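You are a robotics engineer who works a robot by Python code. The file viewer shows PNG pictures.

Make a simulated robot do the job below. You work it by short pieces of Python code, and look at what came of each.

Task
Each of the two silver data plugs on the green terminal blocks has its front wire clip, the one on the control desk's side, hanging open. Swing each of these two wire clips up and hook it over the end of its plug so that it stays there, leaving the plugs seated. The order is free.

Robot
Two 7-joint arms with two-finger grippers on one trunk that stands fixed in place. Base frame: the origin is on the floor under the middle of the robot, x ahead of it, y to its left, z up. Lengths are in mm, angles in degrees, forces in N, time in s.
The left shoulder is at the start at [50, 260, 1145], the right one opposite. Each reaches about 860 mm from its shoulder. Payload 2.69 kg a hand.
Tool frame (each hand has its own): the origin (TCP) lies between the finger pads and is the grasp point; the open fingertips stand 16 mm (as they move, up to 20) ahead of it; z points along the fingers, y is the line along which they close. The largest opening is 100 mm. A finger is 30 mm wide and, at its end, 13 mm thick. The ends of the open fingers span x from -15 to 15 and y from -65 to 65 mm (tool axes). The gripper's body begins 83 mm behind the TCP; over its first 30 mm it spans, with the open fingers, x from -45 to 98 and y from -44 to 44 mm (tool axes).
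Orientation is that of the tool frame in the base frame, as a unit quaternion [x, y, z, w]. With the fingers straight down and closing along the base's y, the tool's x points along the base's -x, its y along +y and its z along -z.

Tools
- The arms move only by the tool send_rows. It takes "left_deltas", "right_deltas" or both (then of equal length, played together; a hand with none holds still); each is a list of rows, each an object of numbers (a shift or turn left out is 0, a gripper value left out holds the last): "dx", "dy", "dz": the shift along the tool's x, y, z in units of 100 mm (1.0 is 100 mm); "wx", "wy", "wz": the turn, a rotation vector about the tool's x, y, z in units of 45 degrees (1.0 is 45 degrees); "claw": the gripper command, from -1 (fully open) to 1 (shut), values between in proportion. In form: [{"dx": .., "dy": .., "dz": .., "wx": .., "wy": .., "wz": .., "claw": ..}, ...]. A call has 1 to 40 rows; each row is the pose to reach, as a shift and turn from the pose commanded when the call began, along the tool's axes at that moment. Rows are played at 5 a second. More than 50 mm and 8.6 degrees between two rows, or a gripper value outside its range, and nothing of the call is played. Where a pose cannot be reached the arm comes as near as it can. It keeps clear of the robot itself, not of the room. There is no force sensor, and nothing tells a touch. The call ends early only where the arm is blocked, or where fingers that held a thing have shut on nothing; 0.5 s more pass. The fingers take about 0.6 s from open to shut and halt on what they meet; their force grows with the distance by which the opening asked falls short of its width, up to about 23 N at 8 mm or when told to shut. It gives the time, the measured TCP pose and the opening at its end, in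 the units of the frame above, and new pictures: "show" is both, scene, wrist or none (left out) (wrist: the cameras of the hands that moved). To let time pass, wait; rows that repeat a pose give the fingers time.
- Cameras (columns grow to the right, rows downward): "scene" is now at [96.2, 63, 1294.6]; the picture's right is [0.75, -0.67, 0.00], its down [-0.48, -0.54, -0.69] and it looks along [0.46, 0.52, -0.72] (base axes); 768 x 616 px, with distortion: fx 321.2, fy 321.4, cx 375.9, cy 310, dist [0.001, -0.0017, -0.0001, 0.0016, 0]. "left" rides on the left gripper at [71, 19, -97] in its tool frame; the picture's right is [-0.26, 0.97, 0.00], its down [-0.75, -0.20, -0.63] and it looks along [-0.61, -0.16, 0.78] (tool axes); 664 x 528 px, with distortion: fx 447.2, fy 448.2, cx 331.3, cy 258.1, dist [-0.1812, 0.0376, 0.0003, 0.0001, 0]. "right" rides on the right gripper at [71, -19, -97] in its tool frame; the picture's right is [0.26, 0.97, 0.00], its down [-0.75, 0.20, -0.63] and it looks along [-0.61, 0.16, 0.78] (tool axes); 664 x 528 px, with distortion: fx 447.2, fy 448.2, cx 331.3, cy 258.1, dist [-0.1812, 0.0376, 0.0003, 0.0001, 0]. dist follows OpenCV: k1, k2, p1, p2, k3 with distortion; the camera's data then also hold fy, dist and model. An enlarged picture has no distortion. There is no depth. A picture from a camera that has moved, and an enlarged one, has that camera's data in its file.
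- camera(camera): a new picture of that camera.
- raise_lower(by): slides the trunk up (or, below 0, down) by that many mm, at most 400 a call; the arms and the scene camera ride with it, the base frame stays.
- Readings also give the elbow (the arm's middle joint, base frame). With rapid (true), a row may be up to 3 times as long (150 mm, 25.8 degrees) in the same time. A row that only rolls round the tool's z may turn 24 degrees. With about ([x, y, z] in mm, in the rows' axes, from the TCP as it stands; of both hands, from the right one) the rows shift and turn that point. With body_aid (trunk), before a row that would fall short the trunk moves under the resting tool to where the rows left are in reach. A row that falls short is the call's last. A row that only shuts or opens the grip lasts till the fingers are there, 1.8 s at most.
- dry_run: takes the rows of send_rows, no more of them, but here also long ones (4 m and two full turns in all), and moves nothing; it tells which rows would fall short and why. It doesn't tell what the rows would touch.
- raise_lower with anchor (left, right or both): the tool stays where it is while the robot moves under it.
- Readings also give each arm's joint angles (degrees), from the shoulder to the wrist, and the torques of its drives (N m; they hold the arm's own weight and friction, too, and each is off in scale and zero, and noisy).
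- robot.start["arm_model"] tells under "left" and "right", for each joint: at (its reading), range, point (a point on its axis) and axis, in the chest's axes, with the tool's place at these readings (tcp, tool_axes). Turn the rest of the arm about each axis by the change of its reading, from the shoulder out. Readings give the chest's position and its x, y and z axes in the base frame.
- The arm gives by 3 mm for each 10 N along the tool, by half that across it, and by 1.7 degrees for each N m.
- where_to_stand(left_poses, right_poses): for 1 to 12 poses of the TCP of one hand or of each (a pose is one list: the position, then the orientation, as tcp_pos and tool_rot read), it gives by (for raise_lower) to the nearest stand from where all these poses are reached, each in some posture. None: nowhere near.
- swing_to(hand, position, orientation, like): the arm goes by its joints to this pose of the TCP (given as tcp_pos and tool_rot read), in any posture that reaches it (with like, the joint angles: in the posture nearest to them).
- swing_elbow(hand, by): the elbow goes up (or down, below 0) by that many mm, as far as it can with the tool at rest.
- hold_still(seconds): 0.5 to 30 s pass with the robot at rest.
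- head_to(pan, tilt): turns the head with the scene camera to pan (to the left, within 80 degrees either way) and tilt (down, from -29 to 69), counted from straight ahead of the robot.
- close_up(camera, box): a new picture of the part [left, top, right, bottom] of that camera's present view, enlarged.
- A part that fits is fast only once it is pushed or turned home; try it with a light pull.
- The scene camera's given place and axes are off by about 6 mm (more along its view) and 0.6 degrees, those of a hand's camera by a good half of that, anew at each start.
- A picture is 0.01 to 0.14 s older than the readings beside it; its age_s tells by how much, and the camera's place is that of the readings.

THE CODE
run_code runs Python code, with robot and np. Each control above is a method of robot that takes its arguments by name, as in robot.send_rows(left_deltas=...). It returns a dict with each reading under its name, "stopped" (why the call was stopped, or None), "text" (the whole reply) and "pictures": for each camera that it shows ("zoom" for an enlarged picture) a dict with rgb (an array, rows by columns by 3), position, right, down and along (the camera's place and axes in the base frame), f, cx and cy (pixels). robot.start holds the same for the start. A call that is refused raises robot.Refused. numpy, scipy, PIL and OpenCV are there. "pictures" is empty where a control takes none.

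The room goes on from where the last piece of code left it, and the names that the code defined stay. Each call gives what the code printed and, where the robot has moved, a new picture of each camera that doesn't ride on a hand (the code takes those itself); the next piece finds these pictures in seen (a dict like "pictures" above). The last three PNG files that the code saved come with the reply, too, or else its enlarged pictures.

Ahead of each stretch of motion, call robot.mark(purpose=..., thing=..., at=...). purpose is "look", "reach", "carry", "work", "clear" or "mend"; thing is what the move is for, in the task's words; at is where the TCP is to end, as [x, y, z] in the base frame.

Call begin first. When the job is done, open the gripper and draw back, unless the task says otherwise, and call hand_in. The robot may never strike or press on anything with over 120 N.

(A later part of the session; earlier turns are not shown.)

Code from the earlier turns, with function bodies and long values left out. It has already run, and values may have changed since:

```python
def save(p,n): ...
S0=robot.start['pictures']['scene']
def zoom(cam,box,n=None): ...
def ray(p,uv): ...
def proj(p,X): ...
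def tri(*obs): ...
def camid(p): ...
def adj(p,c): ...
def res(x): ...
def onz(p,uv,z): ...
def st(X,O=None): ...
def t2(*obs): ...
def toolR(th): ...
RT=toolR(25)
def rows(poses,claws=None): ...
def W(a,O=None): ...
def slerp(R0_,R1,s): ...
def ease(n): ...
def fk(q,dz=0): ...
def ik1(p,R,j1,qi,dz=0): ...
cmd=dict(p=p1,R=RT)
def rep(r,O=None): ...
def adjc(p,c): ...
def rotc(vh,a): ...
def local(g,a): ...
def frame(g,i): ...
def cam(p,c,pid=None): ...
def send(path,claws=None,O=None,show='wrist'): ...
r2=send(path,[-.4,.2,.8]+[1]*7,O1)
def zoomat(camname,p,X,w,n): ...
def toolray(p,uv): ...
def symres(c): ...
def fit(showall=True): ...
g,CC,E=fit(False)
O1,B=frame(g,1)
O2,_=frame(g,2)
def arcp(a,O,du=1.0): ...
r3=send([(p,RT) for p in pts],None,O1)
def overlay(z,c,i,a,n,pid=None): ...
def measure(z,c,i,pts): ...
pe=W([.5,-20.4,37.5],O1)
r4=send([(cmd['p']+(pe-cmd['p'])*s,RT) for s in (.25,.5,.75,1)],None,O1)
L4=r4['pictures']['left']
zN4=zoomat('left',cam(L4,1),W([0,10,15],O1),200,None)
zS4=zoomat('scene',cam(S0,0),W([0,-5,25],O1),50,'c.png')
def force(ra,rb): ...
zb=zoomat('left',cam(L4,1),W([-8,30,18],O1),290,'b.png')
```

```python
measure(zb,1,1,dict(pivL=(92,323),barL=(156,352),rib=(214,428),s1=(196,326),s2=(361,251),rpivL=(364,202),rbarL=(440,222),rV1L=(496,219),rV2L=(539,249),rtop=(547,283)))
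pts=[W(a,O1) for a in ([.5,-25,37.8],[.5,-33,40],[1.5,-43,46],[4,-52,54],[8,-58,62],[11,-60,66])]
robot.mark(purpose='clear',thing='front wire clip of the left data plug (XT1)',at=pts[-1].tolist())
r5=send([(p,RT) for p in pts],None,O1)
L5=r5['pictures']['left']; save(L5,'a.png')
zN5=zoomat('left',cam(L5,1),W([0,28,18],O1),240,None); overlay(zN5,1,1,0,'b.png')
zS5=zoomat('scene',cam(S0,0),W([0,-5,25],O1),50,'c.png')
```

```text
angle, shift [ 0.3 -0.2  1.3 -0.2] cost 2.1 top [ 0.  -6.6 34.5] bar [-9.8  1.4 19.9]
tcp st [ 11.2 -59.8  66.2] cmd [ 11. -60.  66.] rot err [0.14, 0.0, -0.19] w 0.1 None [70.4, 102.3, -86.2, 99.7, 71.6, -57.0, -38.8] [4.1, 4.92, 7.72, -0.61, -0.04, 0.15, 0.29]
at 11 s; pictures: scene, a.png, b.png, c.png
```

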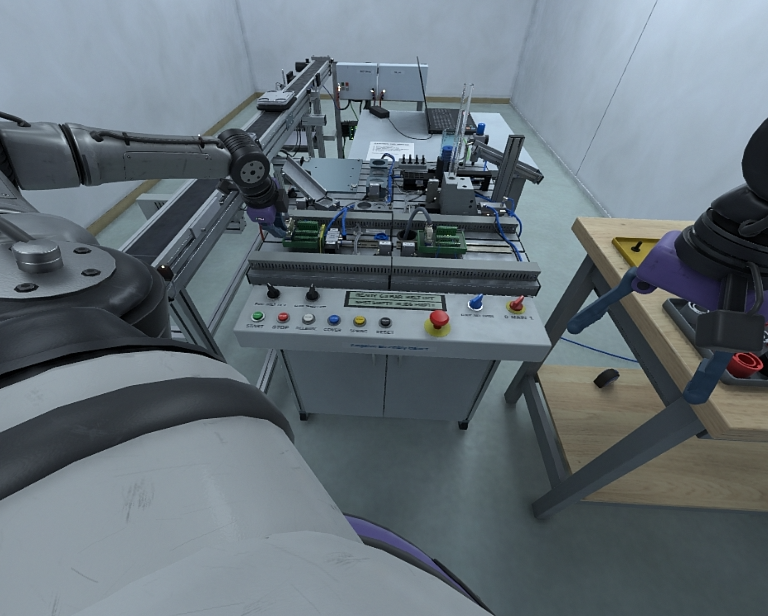

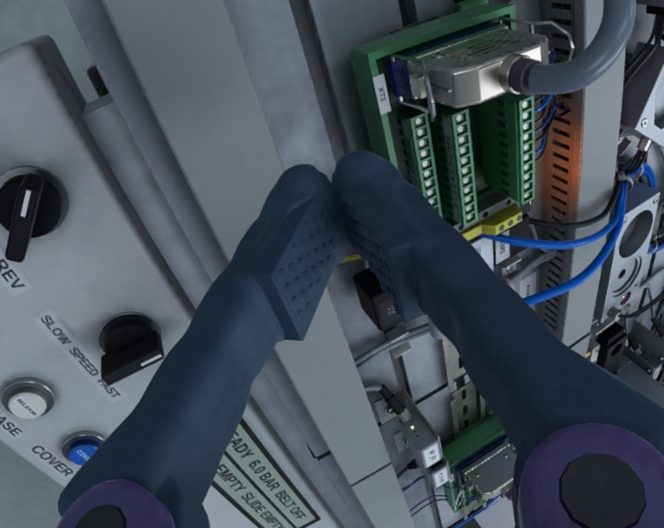

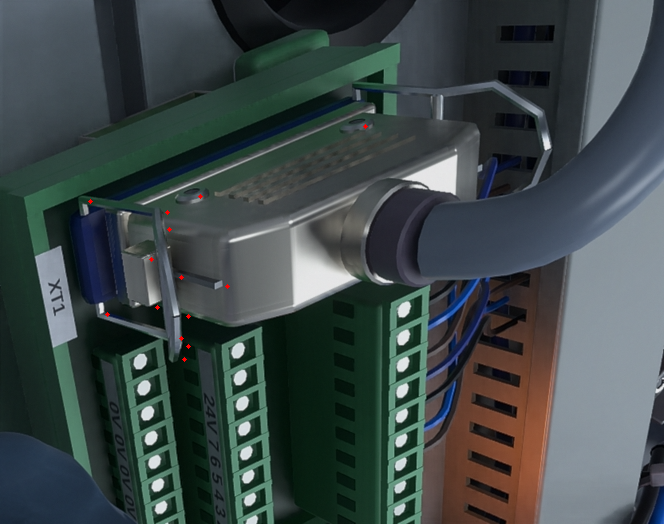

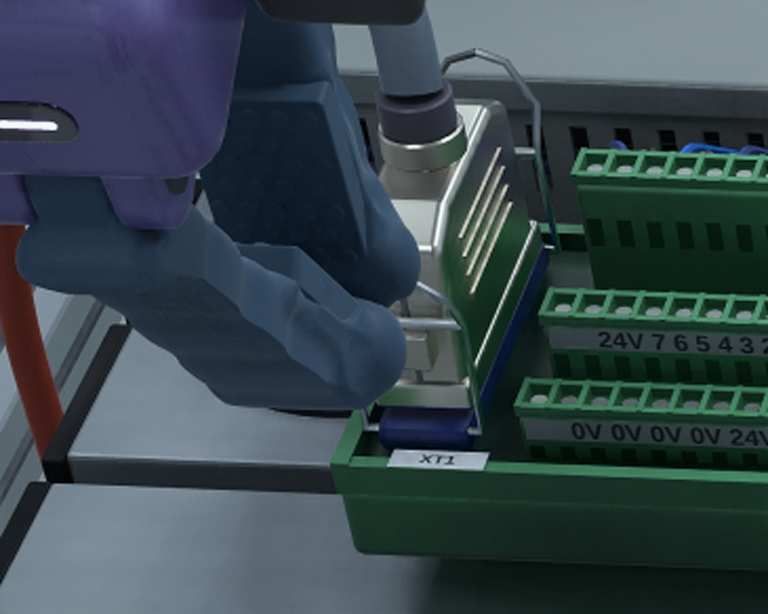

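```python
measure(zN5,1,1,dict(pivL=(83,201),barL=(158,212),rib=(218,285),s1=(192,195),s2=(356,125),rpivL=(356,85),rbarL=(437,92),rV1L=(497,86),rV2L=(539,115),rtop=(548,149),V2R=(176,359)))
a0=st(cmd['p'],O2); ctl=np.array([a0,a0+[70,-6,18],[-30,-66,105],[0,-51,39]])
def bez(c,s): return (1-s)**3*c[0]+3*s*(1-s)**2*c[1]+3*s*s*(1-s)*c[2]+s**3*c[3]
pa=[bez(ctl,s) for s in (np.arange(1,17)/16*.6+ease(16)*.4)]
print(np.array(pa))
path=[(W(a,O2),RT) for a in pa]
print(robot.dry_run(left_deltas=rows(path+[(W([0,-44,30],O2),RT),(W([0,-20,37],O2),RT),(W([0,-90,130],O2),RT)]))['text'])
```

```text
angle, shift [ 1.5 -0.3 -1.2 -0.4] cost 20.3 top [ 0.  -7.3 34.3] bar [-9.8  1.  19.9]
[[-337.3  -61.7   68.2]
 [-323.4  -62.5   70.9]
 [-305.1  -63.2   73.9]
 [-282.2  -63.8   77. ]
 [-255.1  -64.2   79.8]
 [-224.7  -64.4   82.2]
 [-192.   -64.3   83.6]
 [-158.5  -63.9   84. ]
 [-125.7  -63.1   82.9]
 [ -95.   -61.9   80.2]
 [ -67.7  -60.5   76. ]
 [ -44.7  -58.7   70.1]
 [ -26.7  -56.8   63.1]
 [ -13.5  -54.8   55.1]
 [  -4.9  -52.8   46.9]
 [   0.   -51.    39. ]]
every row is in reach
at 11 s; pictures: scene
```

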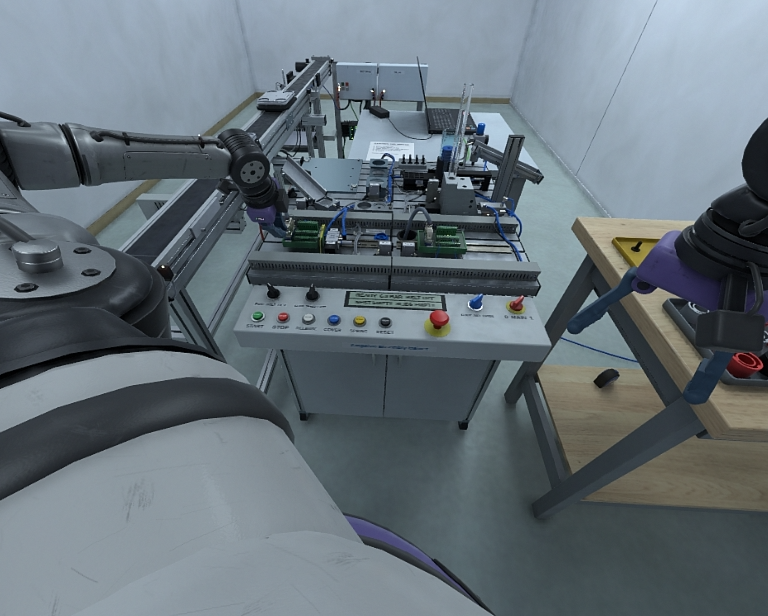

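```python
robot.mark(purpose='reach',thing='front wire clip of the right data plug (XT2)',at=path[-1][0].tolist())
r6=send(path,None,O2)
L6=r6['pictures']['left']; save(L6,'a.png')
zN6=zoomat('left',cam(L6,1),W([0,0,20],O2),220,None); overlay(zN6,1,2,g['a2'],'b.png')
zS6=zoomat('scene',cam(S0,0),W([0,-15,25],O2),60,'c.png')
```

```text
tcp st [ -0.1 -51.2  38.7] cmd [ -0. -51.  39.] rot err [0.18, 0.1, -0.17] w 0.1 None [76.2, 50.9, -84.8, 76.9, 58.5, -75.8, -13.8] [15.48, 1.25, 6.91, 1.1, -0.29, 0.17, 0.35]
at 15 s; pictures: scene, a.png, b.png, c.png
```

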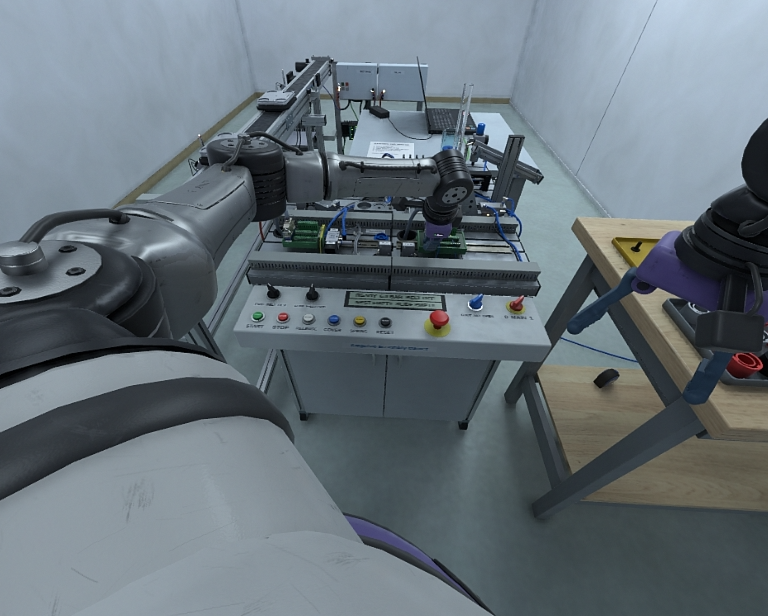

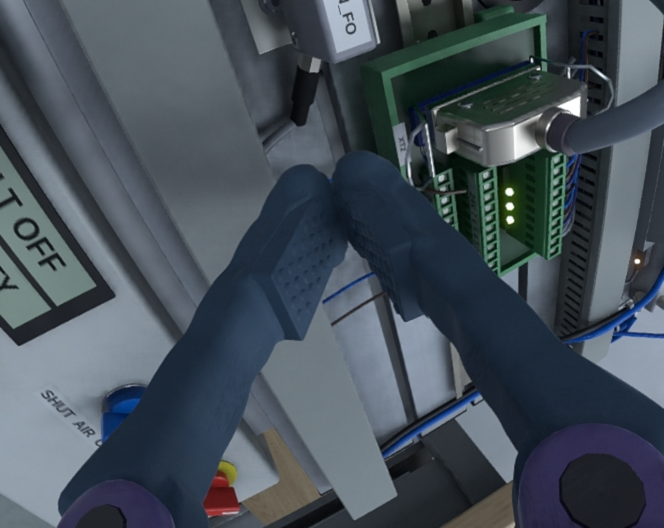

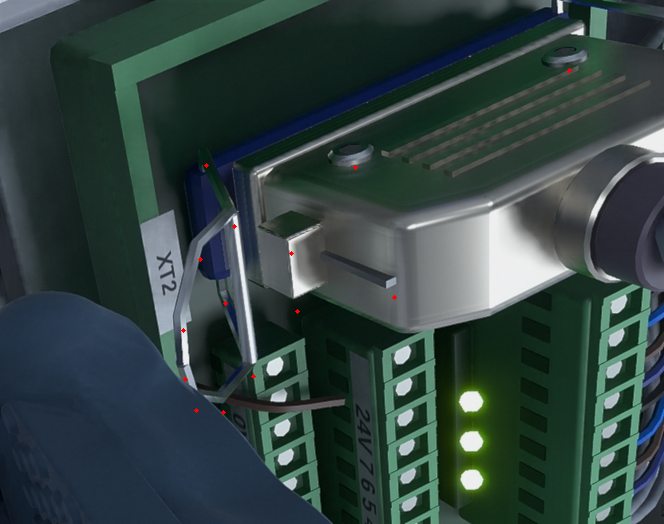

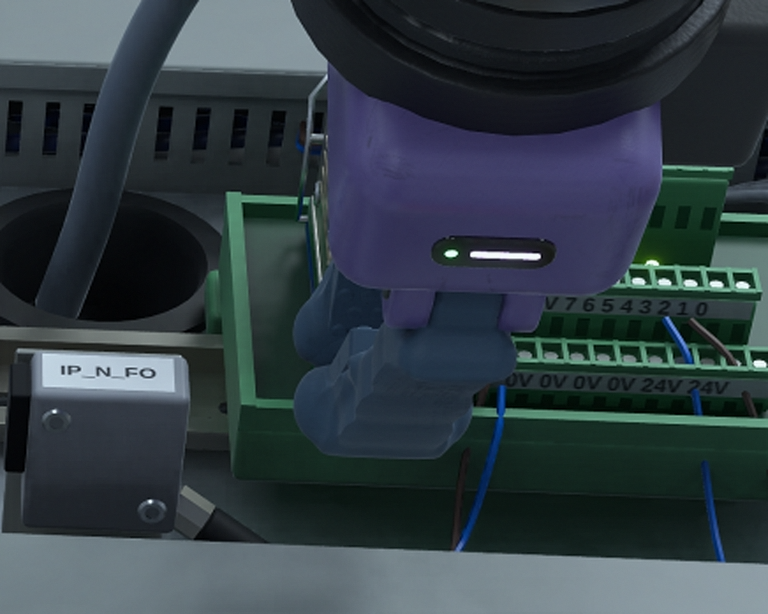

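```python
x=measure(zN6,1,2,dict(pivL=(203,151),barL=(229,211),barR=(249,362),V1L=(196,246),V2L=(179,316),top=(183,365),V2R=(194,396),V1R=(219,398),lugL=(288,239),lugR=(293,297),rib=(390,281),s1=(351,152),s2=(565,55)))
assert np.abs(x[1:]).max()<4
O2c=W(x[1:],O2)
def arc2(a):
    T=rotc((g['vt'],g['ht']),a); return [0,T[0]-18.5,T[1]+3]
pa=[[.8,-48.5,34.5],[.2,-45,31]]+[arc2(a) for a in (28,24,20,16,12,8.5,5,2)]+[[0,-24.3,37.5],[0,-22.6,37.5],[0,-21.2,37.5]]
print(np.array(pa))
robot.mark(purpose='work',thing='front wire clip of the right data plug (XT2)',at=W(pa[-1],O2c).tolist())
r7=send([(W(a,O2c),RT) for a in pa],None,O2c); print(force(r7,r6))
L7=r7['pictures']['left']
zN7=zoomat('left',cam(L7,1),W([0,10,15],O2),200,None); overlay(zN7,1,2,0,'b.png')
zb7=zoomat('left',cam(L7,1),W([-8,30,18],O2),290,'c.png')
```

```text
angle, shift [28.3 -1.5  0.1 -0.7] cost 3.9 top [  0.  -22.   27.4] bar [-9.8 -8.1 18.2]
[[  0.8 -48.5  34.5]
 [  0.2 -45.   31. ]
 [  0.  -40.3  30.5]
 [  0.  -38.3  31.9]
 [  0.  -36.3  33.2]
 [  0.  -34.1  34.4]
 [  0.  -31.9  35.4]
 [  0.  -29.9  36.2]
 [  0.  -27.8  36.8]
 [  0.  -26.1  37.2]
 [  0.  -24.3  37.5]
 [  0.  -22.6  37.5]
 [  0.  -21.2  37.5]]
tcp st [ -0.4 -25.5  38.3] cmd [ -0.  -21.2  37.5] rot err [0.45, 0.08, 0.04] w 0.1 None [76.1, 48.8, -84.0, 69.3, 59.7, -73.5, -19.3] [18.85, 3.68, 7.85, -2.26, -1.88, 1.19, 0.35]
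[ 2.1 12.4  0.3]
at 18 s; pictures: scene, b.png, c.png
```

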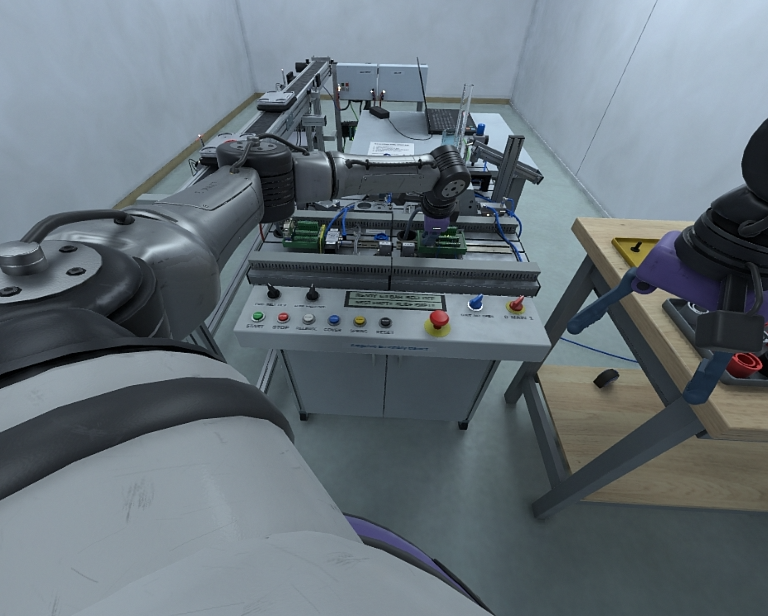

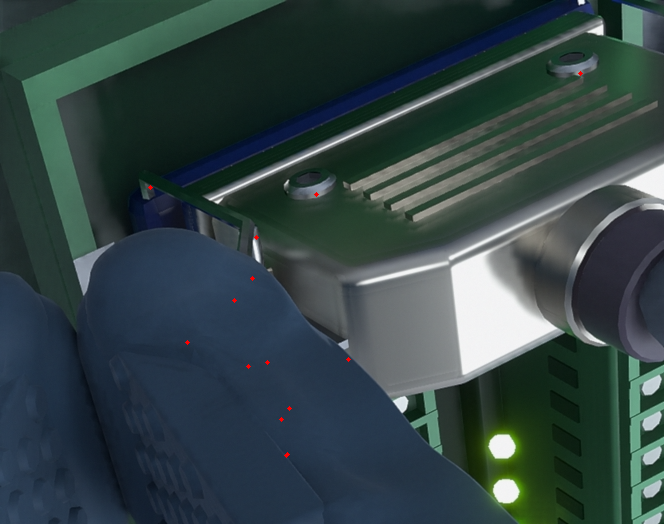

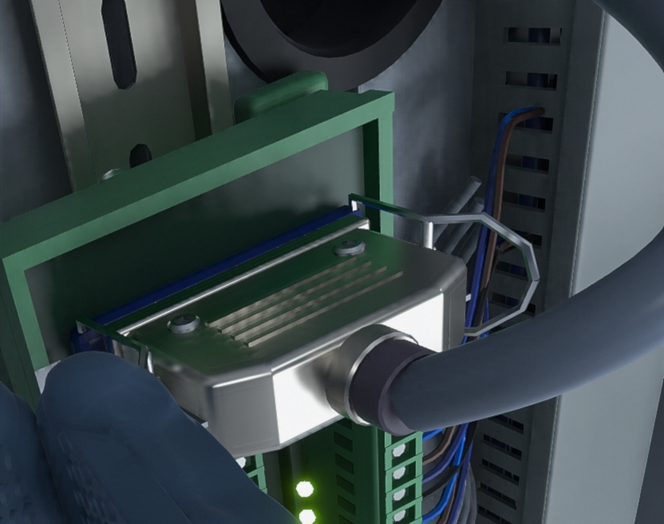

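```python
x=measure(zN7,1,2,dict(pivL=(144,176),barL=(248,225),s1=(310,181),s2=(574,61)))
x2=measure(zb7,1,2,dict(pivL=(79,321),barL=(144,351),s1=(183,323),s2=(349,247),rpivL=(353,198),rbarL=(428,219),rV1L=(484,217),rV2L=(526,247),rtop=(535,280)))
assert abs(x[0])<2.5
ctl=np.array([[0,-21.2,37.5],[0,-55,40],[-3,-85,100],[-10,-105,160]])
pa=[bez(ctl,s) for s in (np.arange(1,13)/12*.3+ease(12)*.7)]
claws=[1]*6+[.7,.3,-.1,-.5,-.8,-1]
print(np.c_[pa,claws])
robot.mark(purpose='clear',thing='front wire clip of the right data plug (XT2)',at=W(pa[-1],O2c).tolist())
r8=send([(W(a,O2c),RT) for a in pa],claws,O2c)
L8=r8['pictures']['left']
zN8=zoomat('left',cam(L8,1),W([0,25,18],O2),150,None); overlay(zN8,1,2,0,'a.png')
zA8=zoom('scene',[265,210,325,258],'b.png'); zB8=zoom('scene',[402,214,462,262],'c.png')
```

```text
angle, shift [ 0.5 -1.2 -0.1 -0.7] cost 1.2 top [ 0.  -6.7 34.4] bar [-9.8  1.3 19.9]
angle, shift [ 0.7 -0.9 -0.1 -0.9] cost 3.0 top [ 0.  -6.8 34.4] bar [-9.8  1.3 19.9]
[[  -0.   -25.1   38.     1. ]
 [  -0.1  -31.4   40.     1. ]
 [  -0.3  -39.5   44.4    1. ]
 [  -0.7  -48.7   52.     1. ]
 [  -1.4  -58.5   63.1    1. ]
 [  -2.4  -68.3   77.2    1. ]
 [  -3.6  -77.5   93.5    0.7]
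 [  -5.   -85.9  110.6    0.3]
 [  -6.5  -93.   127.2   -0.1]
 [  -8.   -98.6  141.7   -0.5]
 [  -9.2 -102.6  153.    -0.8]
 [ -10.  -105.   160.    -1. ]]
tcp st [ -10.1 -105.6  160.5] cmd [ -10. -105.  160.] rot err [-0.02, -0.09, -0.06] w 99.5 None [85.8, 56.8, -80.1, 93.7, 63.3, -92.5, -10.1] [14.84, -0.51, 7.36, -0.16, -0.21, -0.01, 0.37]
at 21 s; pictures: scene, a.png, b.png, c.png
```

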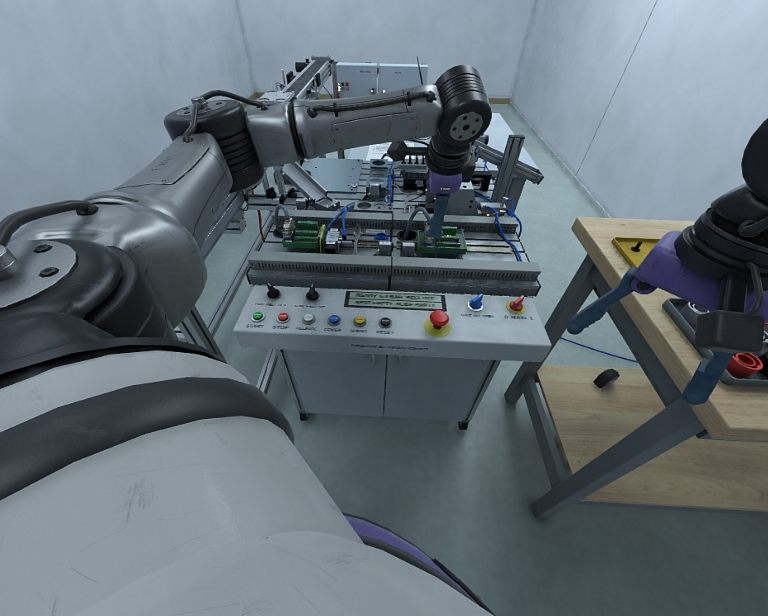

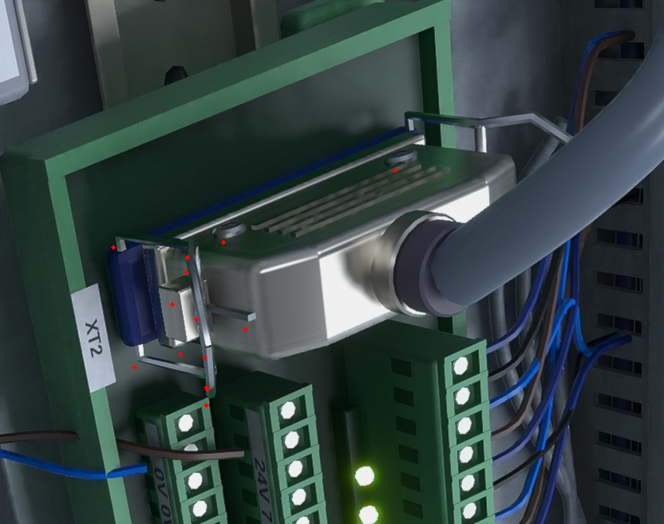

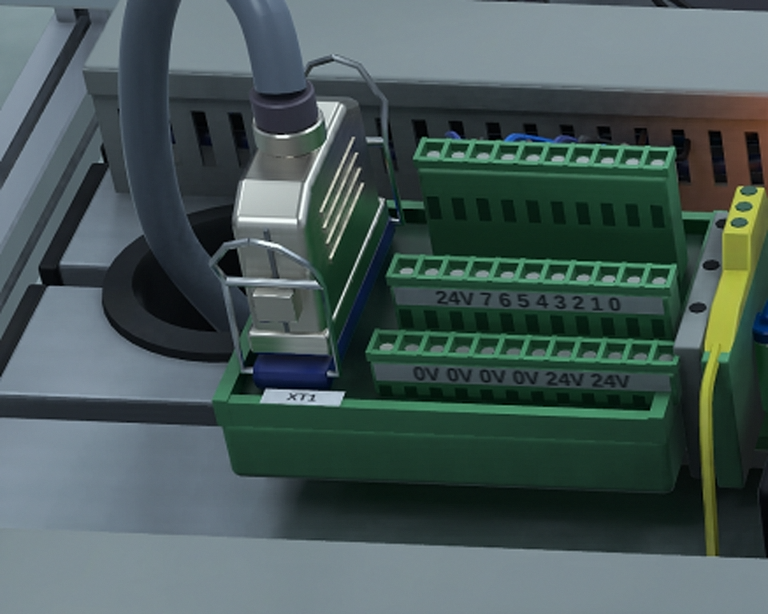

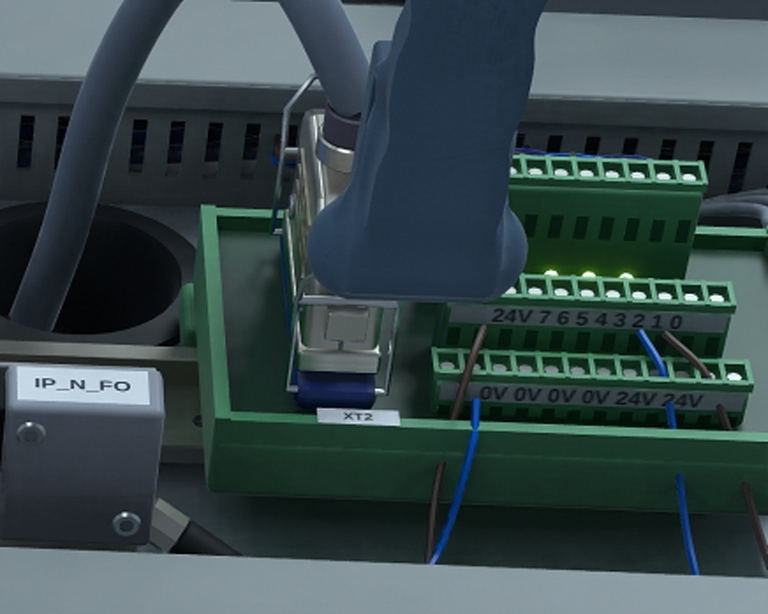

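```python
measure(zN8,1,2,dict(pivL=(119,239),pivR=(142,359),barL=(193,247),lugL=(179,294),lugR=(187,345),rib=(252,318),s1=(230,231),s2=(402,158),rpivL=(408,116),rbarL=(480,123),rV1L=(531,118)))
measure(zA8,0,1,dict(pivR=(336,374),pivL=(242,371),barR=(324,285),barL=(225,281),top=(246,241),lugL=(253,294),lugR=(294,296),rpivR=(398,221),rbarR=(385,141),rtop=(335,57)))
zE=zoom('scene',[230,190,560,370],'a.png')
```

```text
angle, shift [ 0.3 -1.2  1.2  0.3] cost 5.1 top [ 0.  -6.5 34.5] bar [-9.8  1.4 19.9]
angle, shift [ 1.3 -0.7 -0.1  0.1] cost 6.5 top [ 0.  -7.1 34.3] bar [-9.8  1.1 19.9]
at 21 s; pictures: a.png
```

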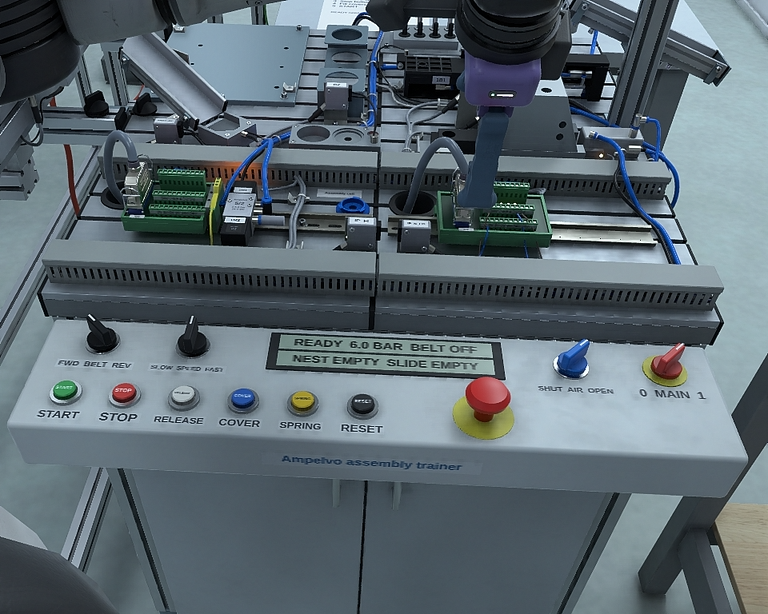

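Request:
hand_in()

```text
Handed in.
```

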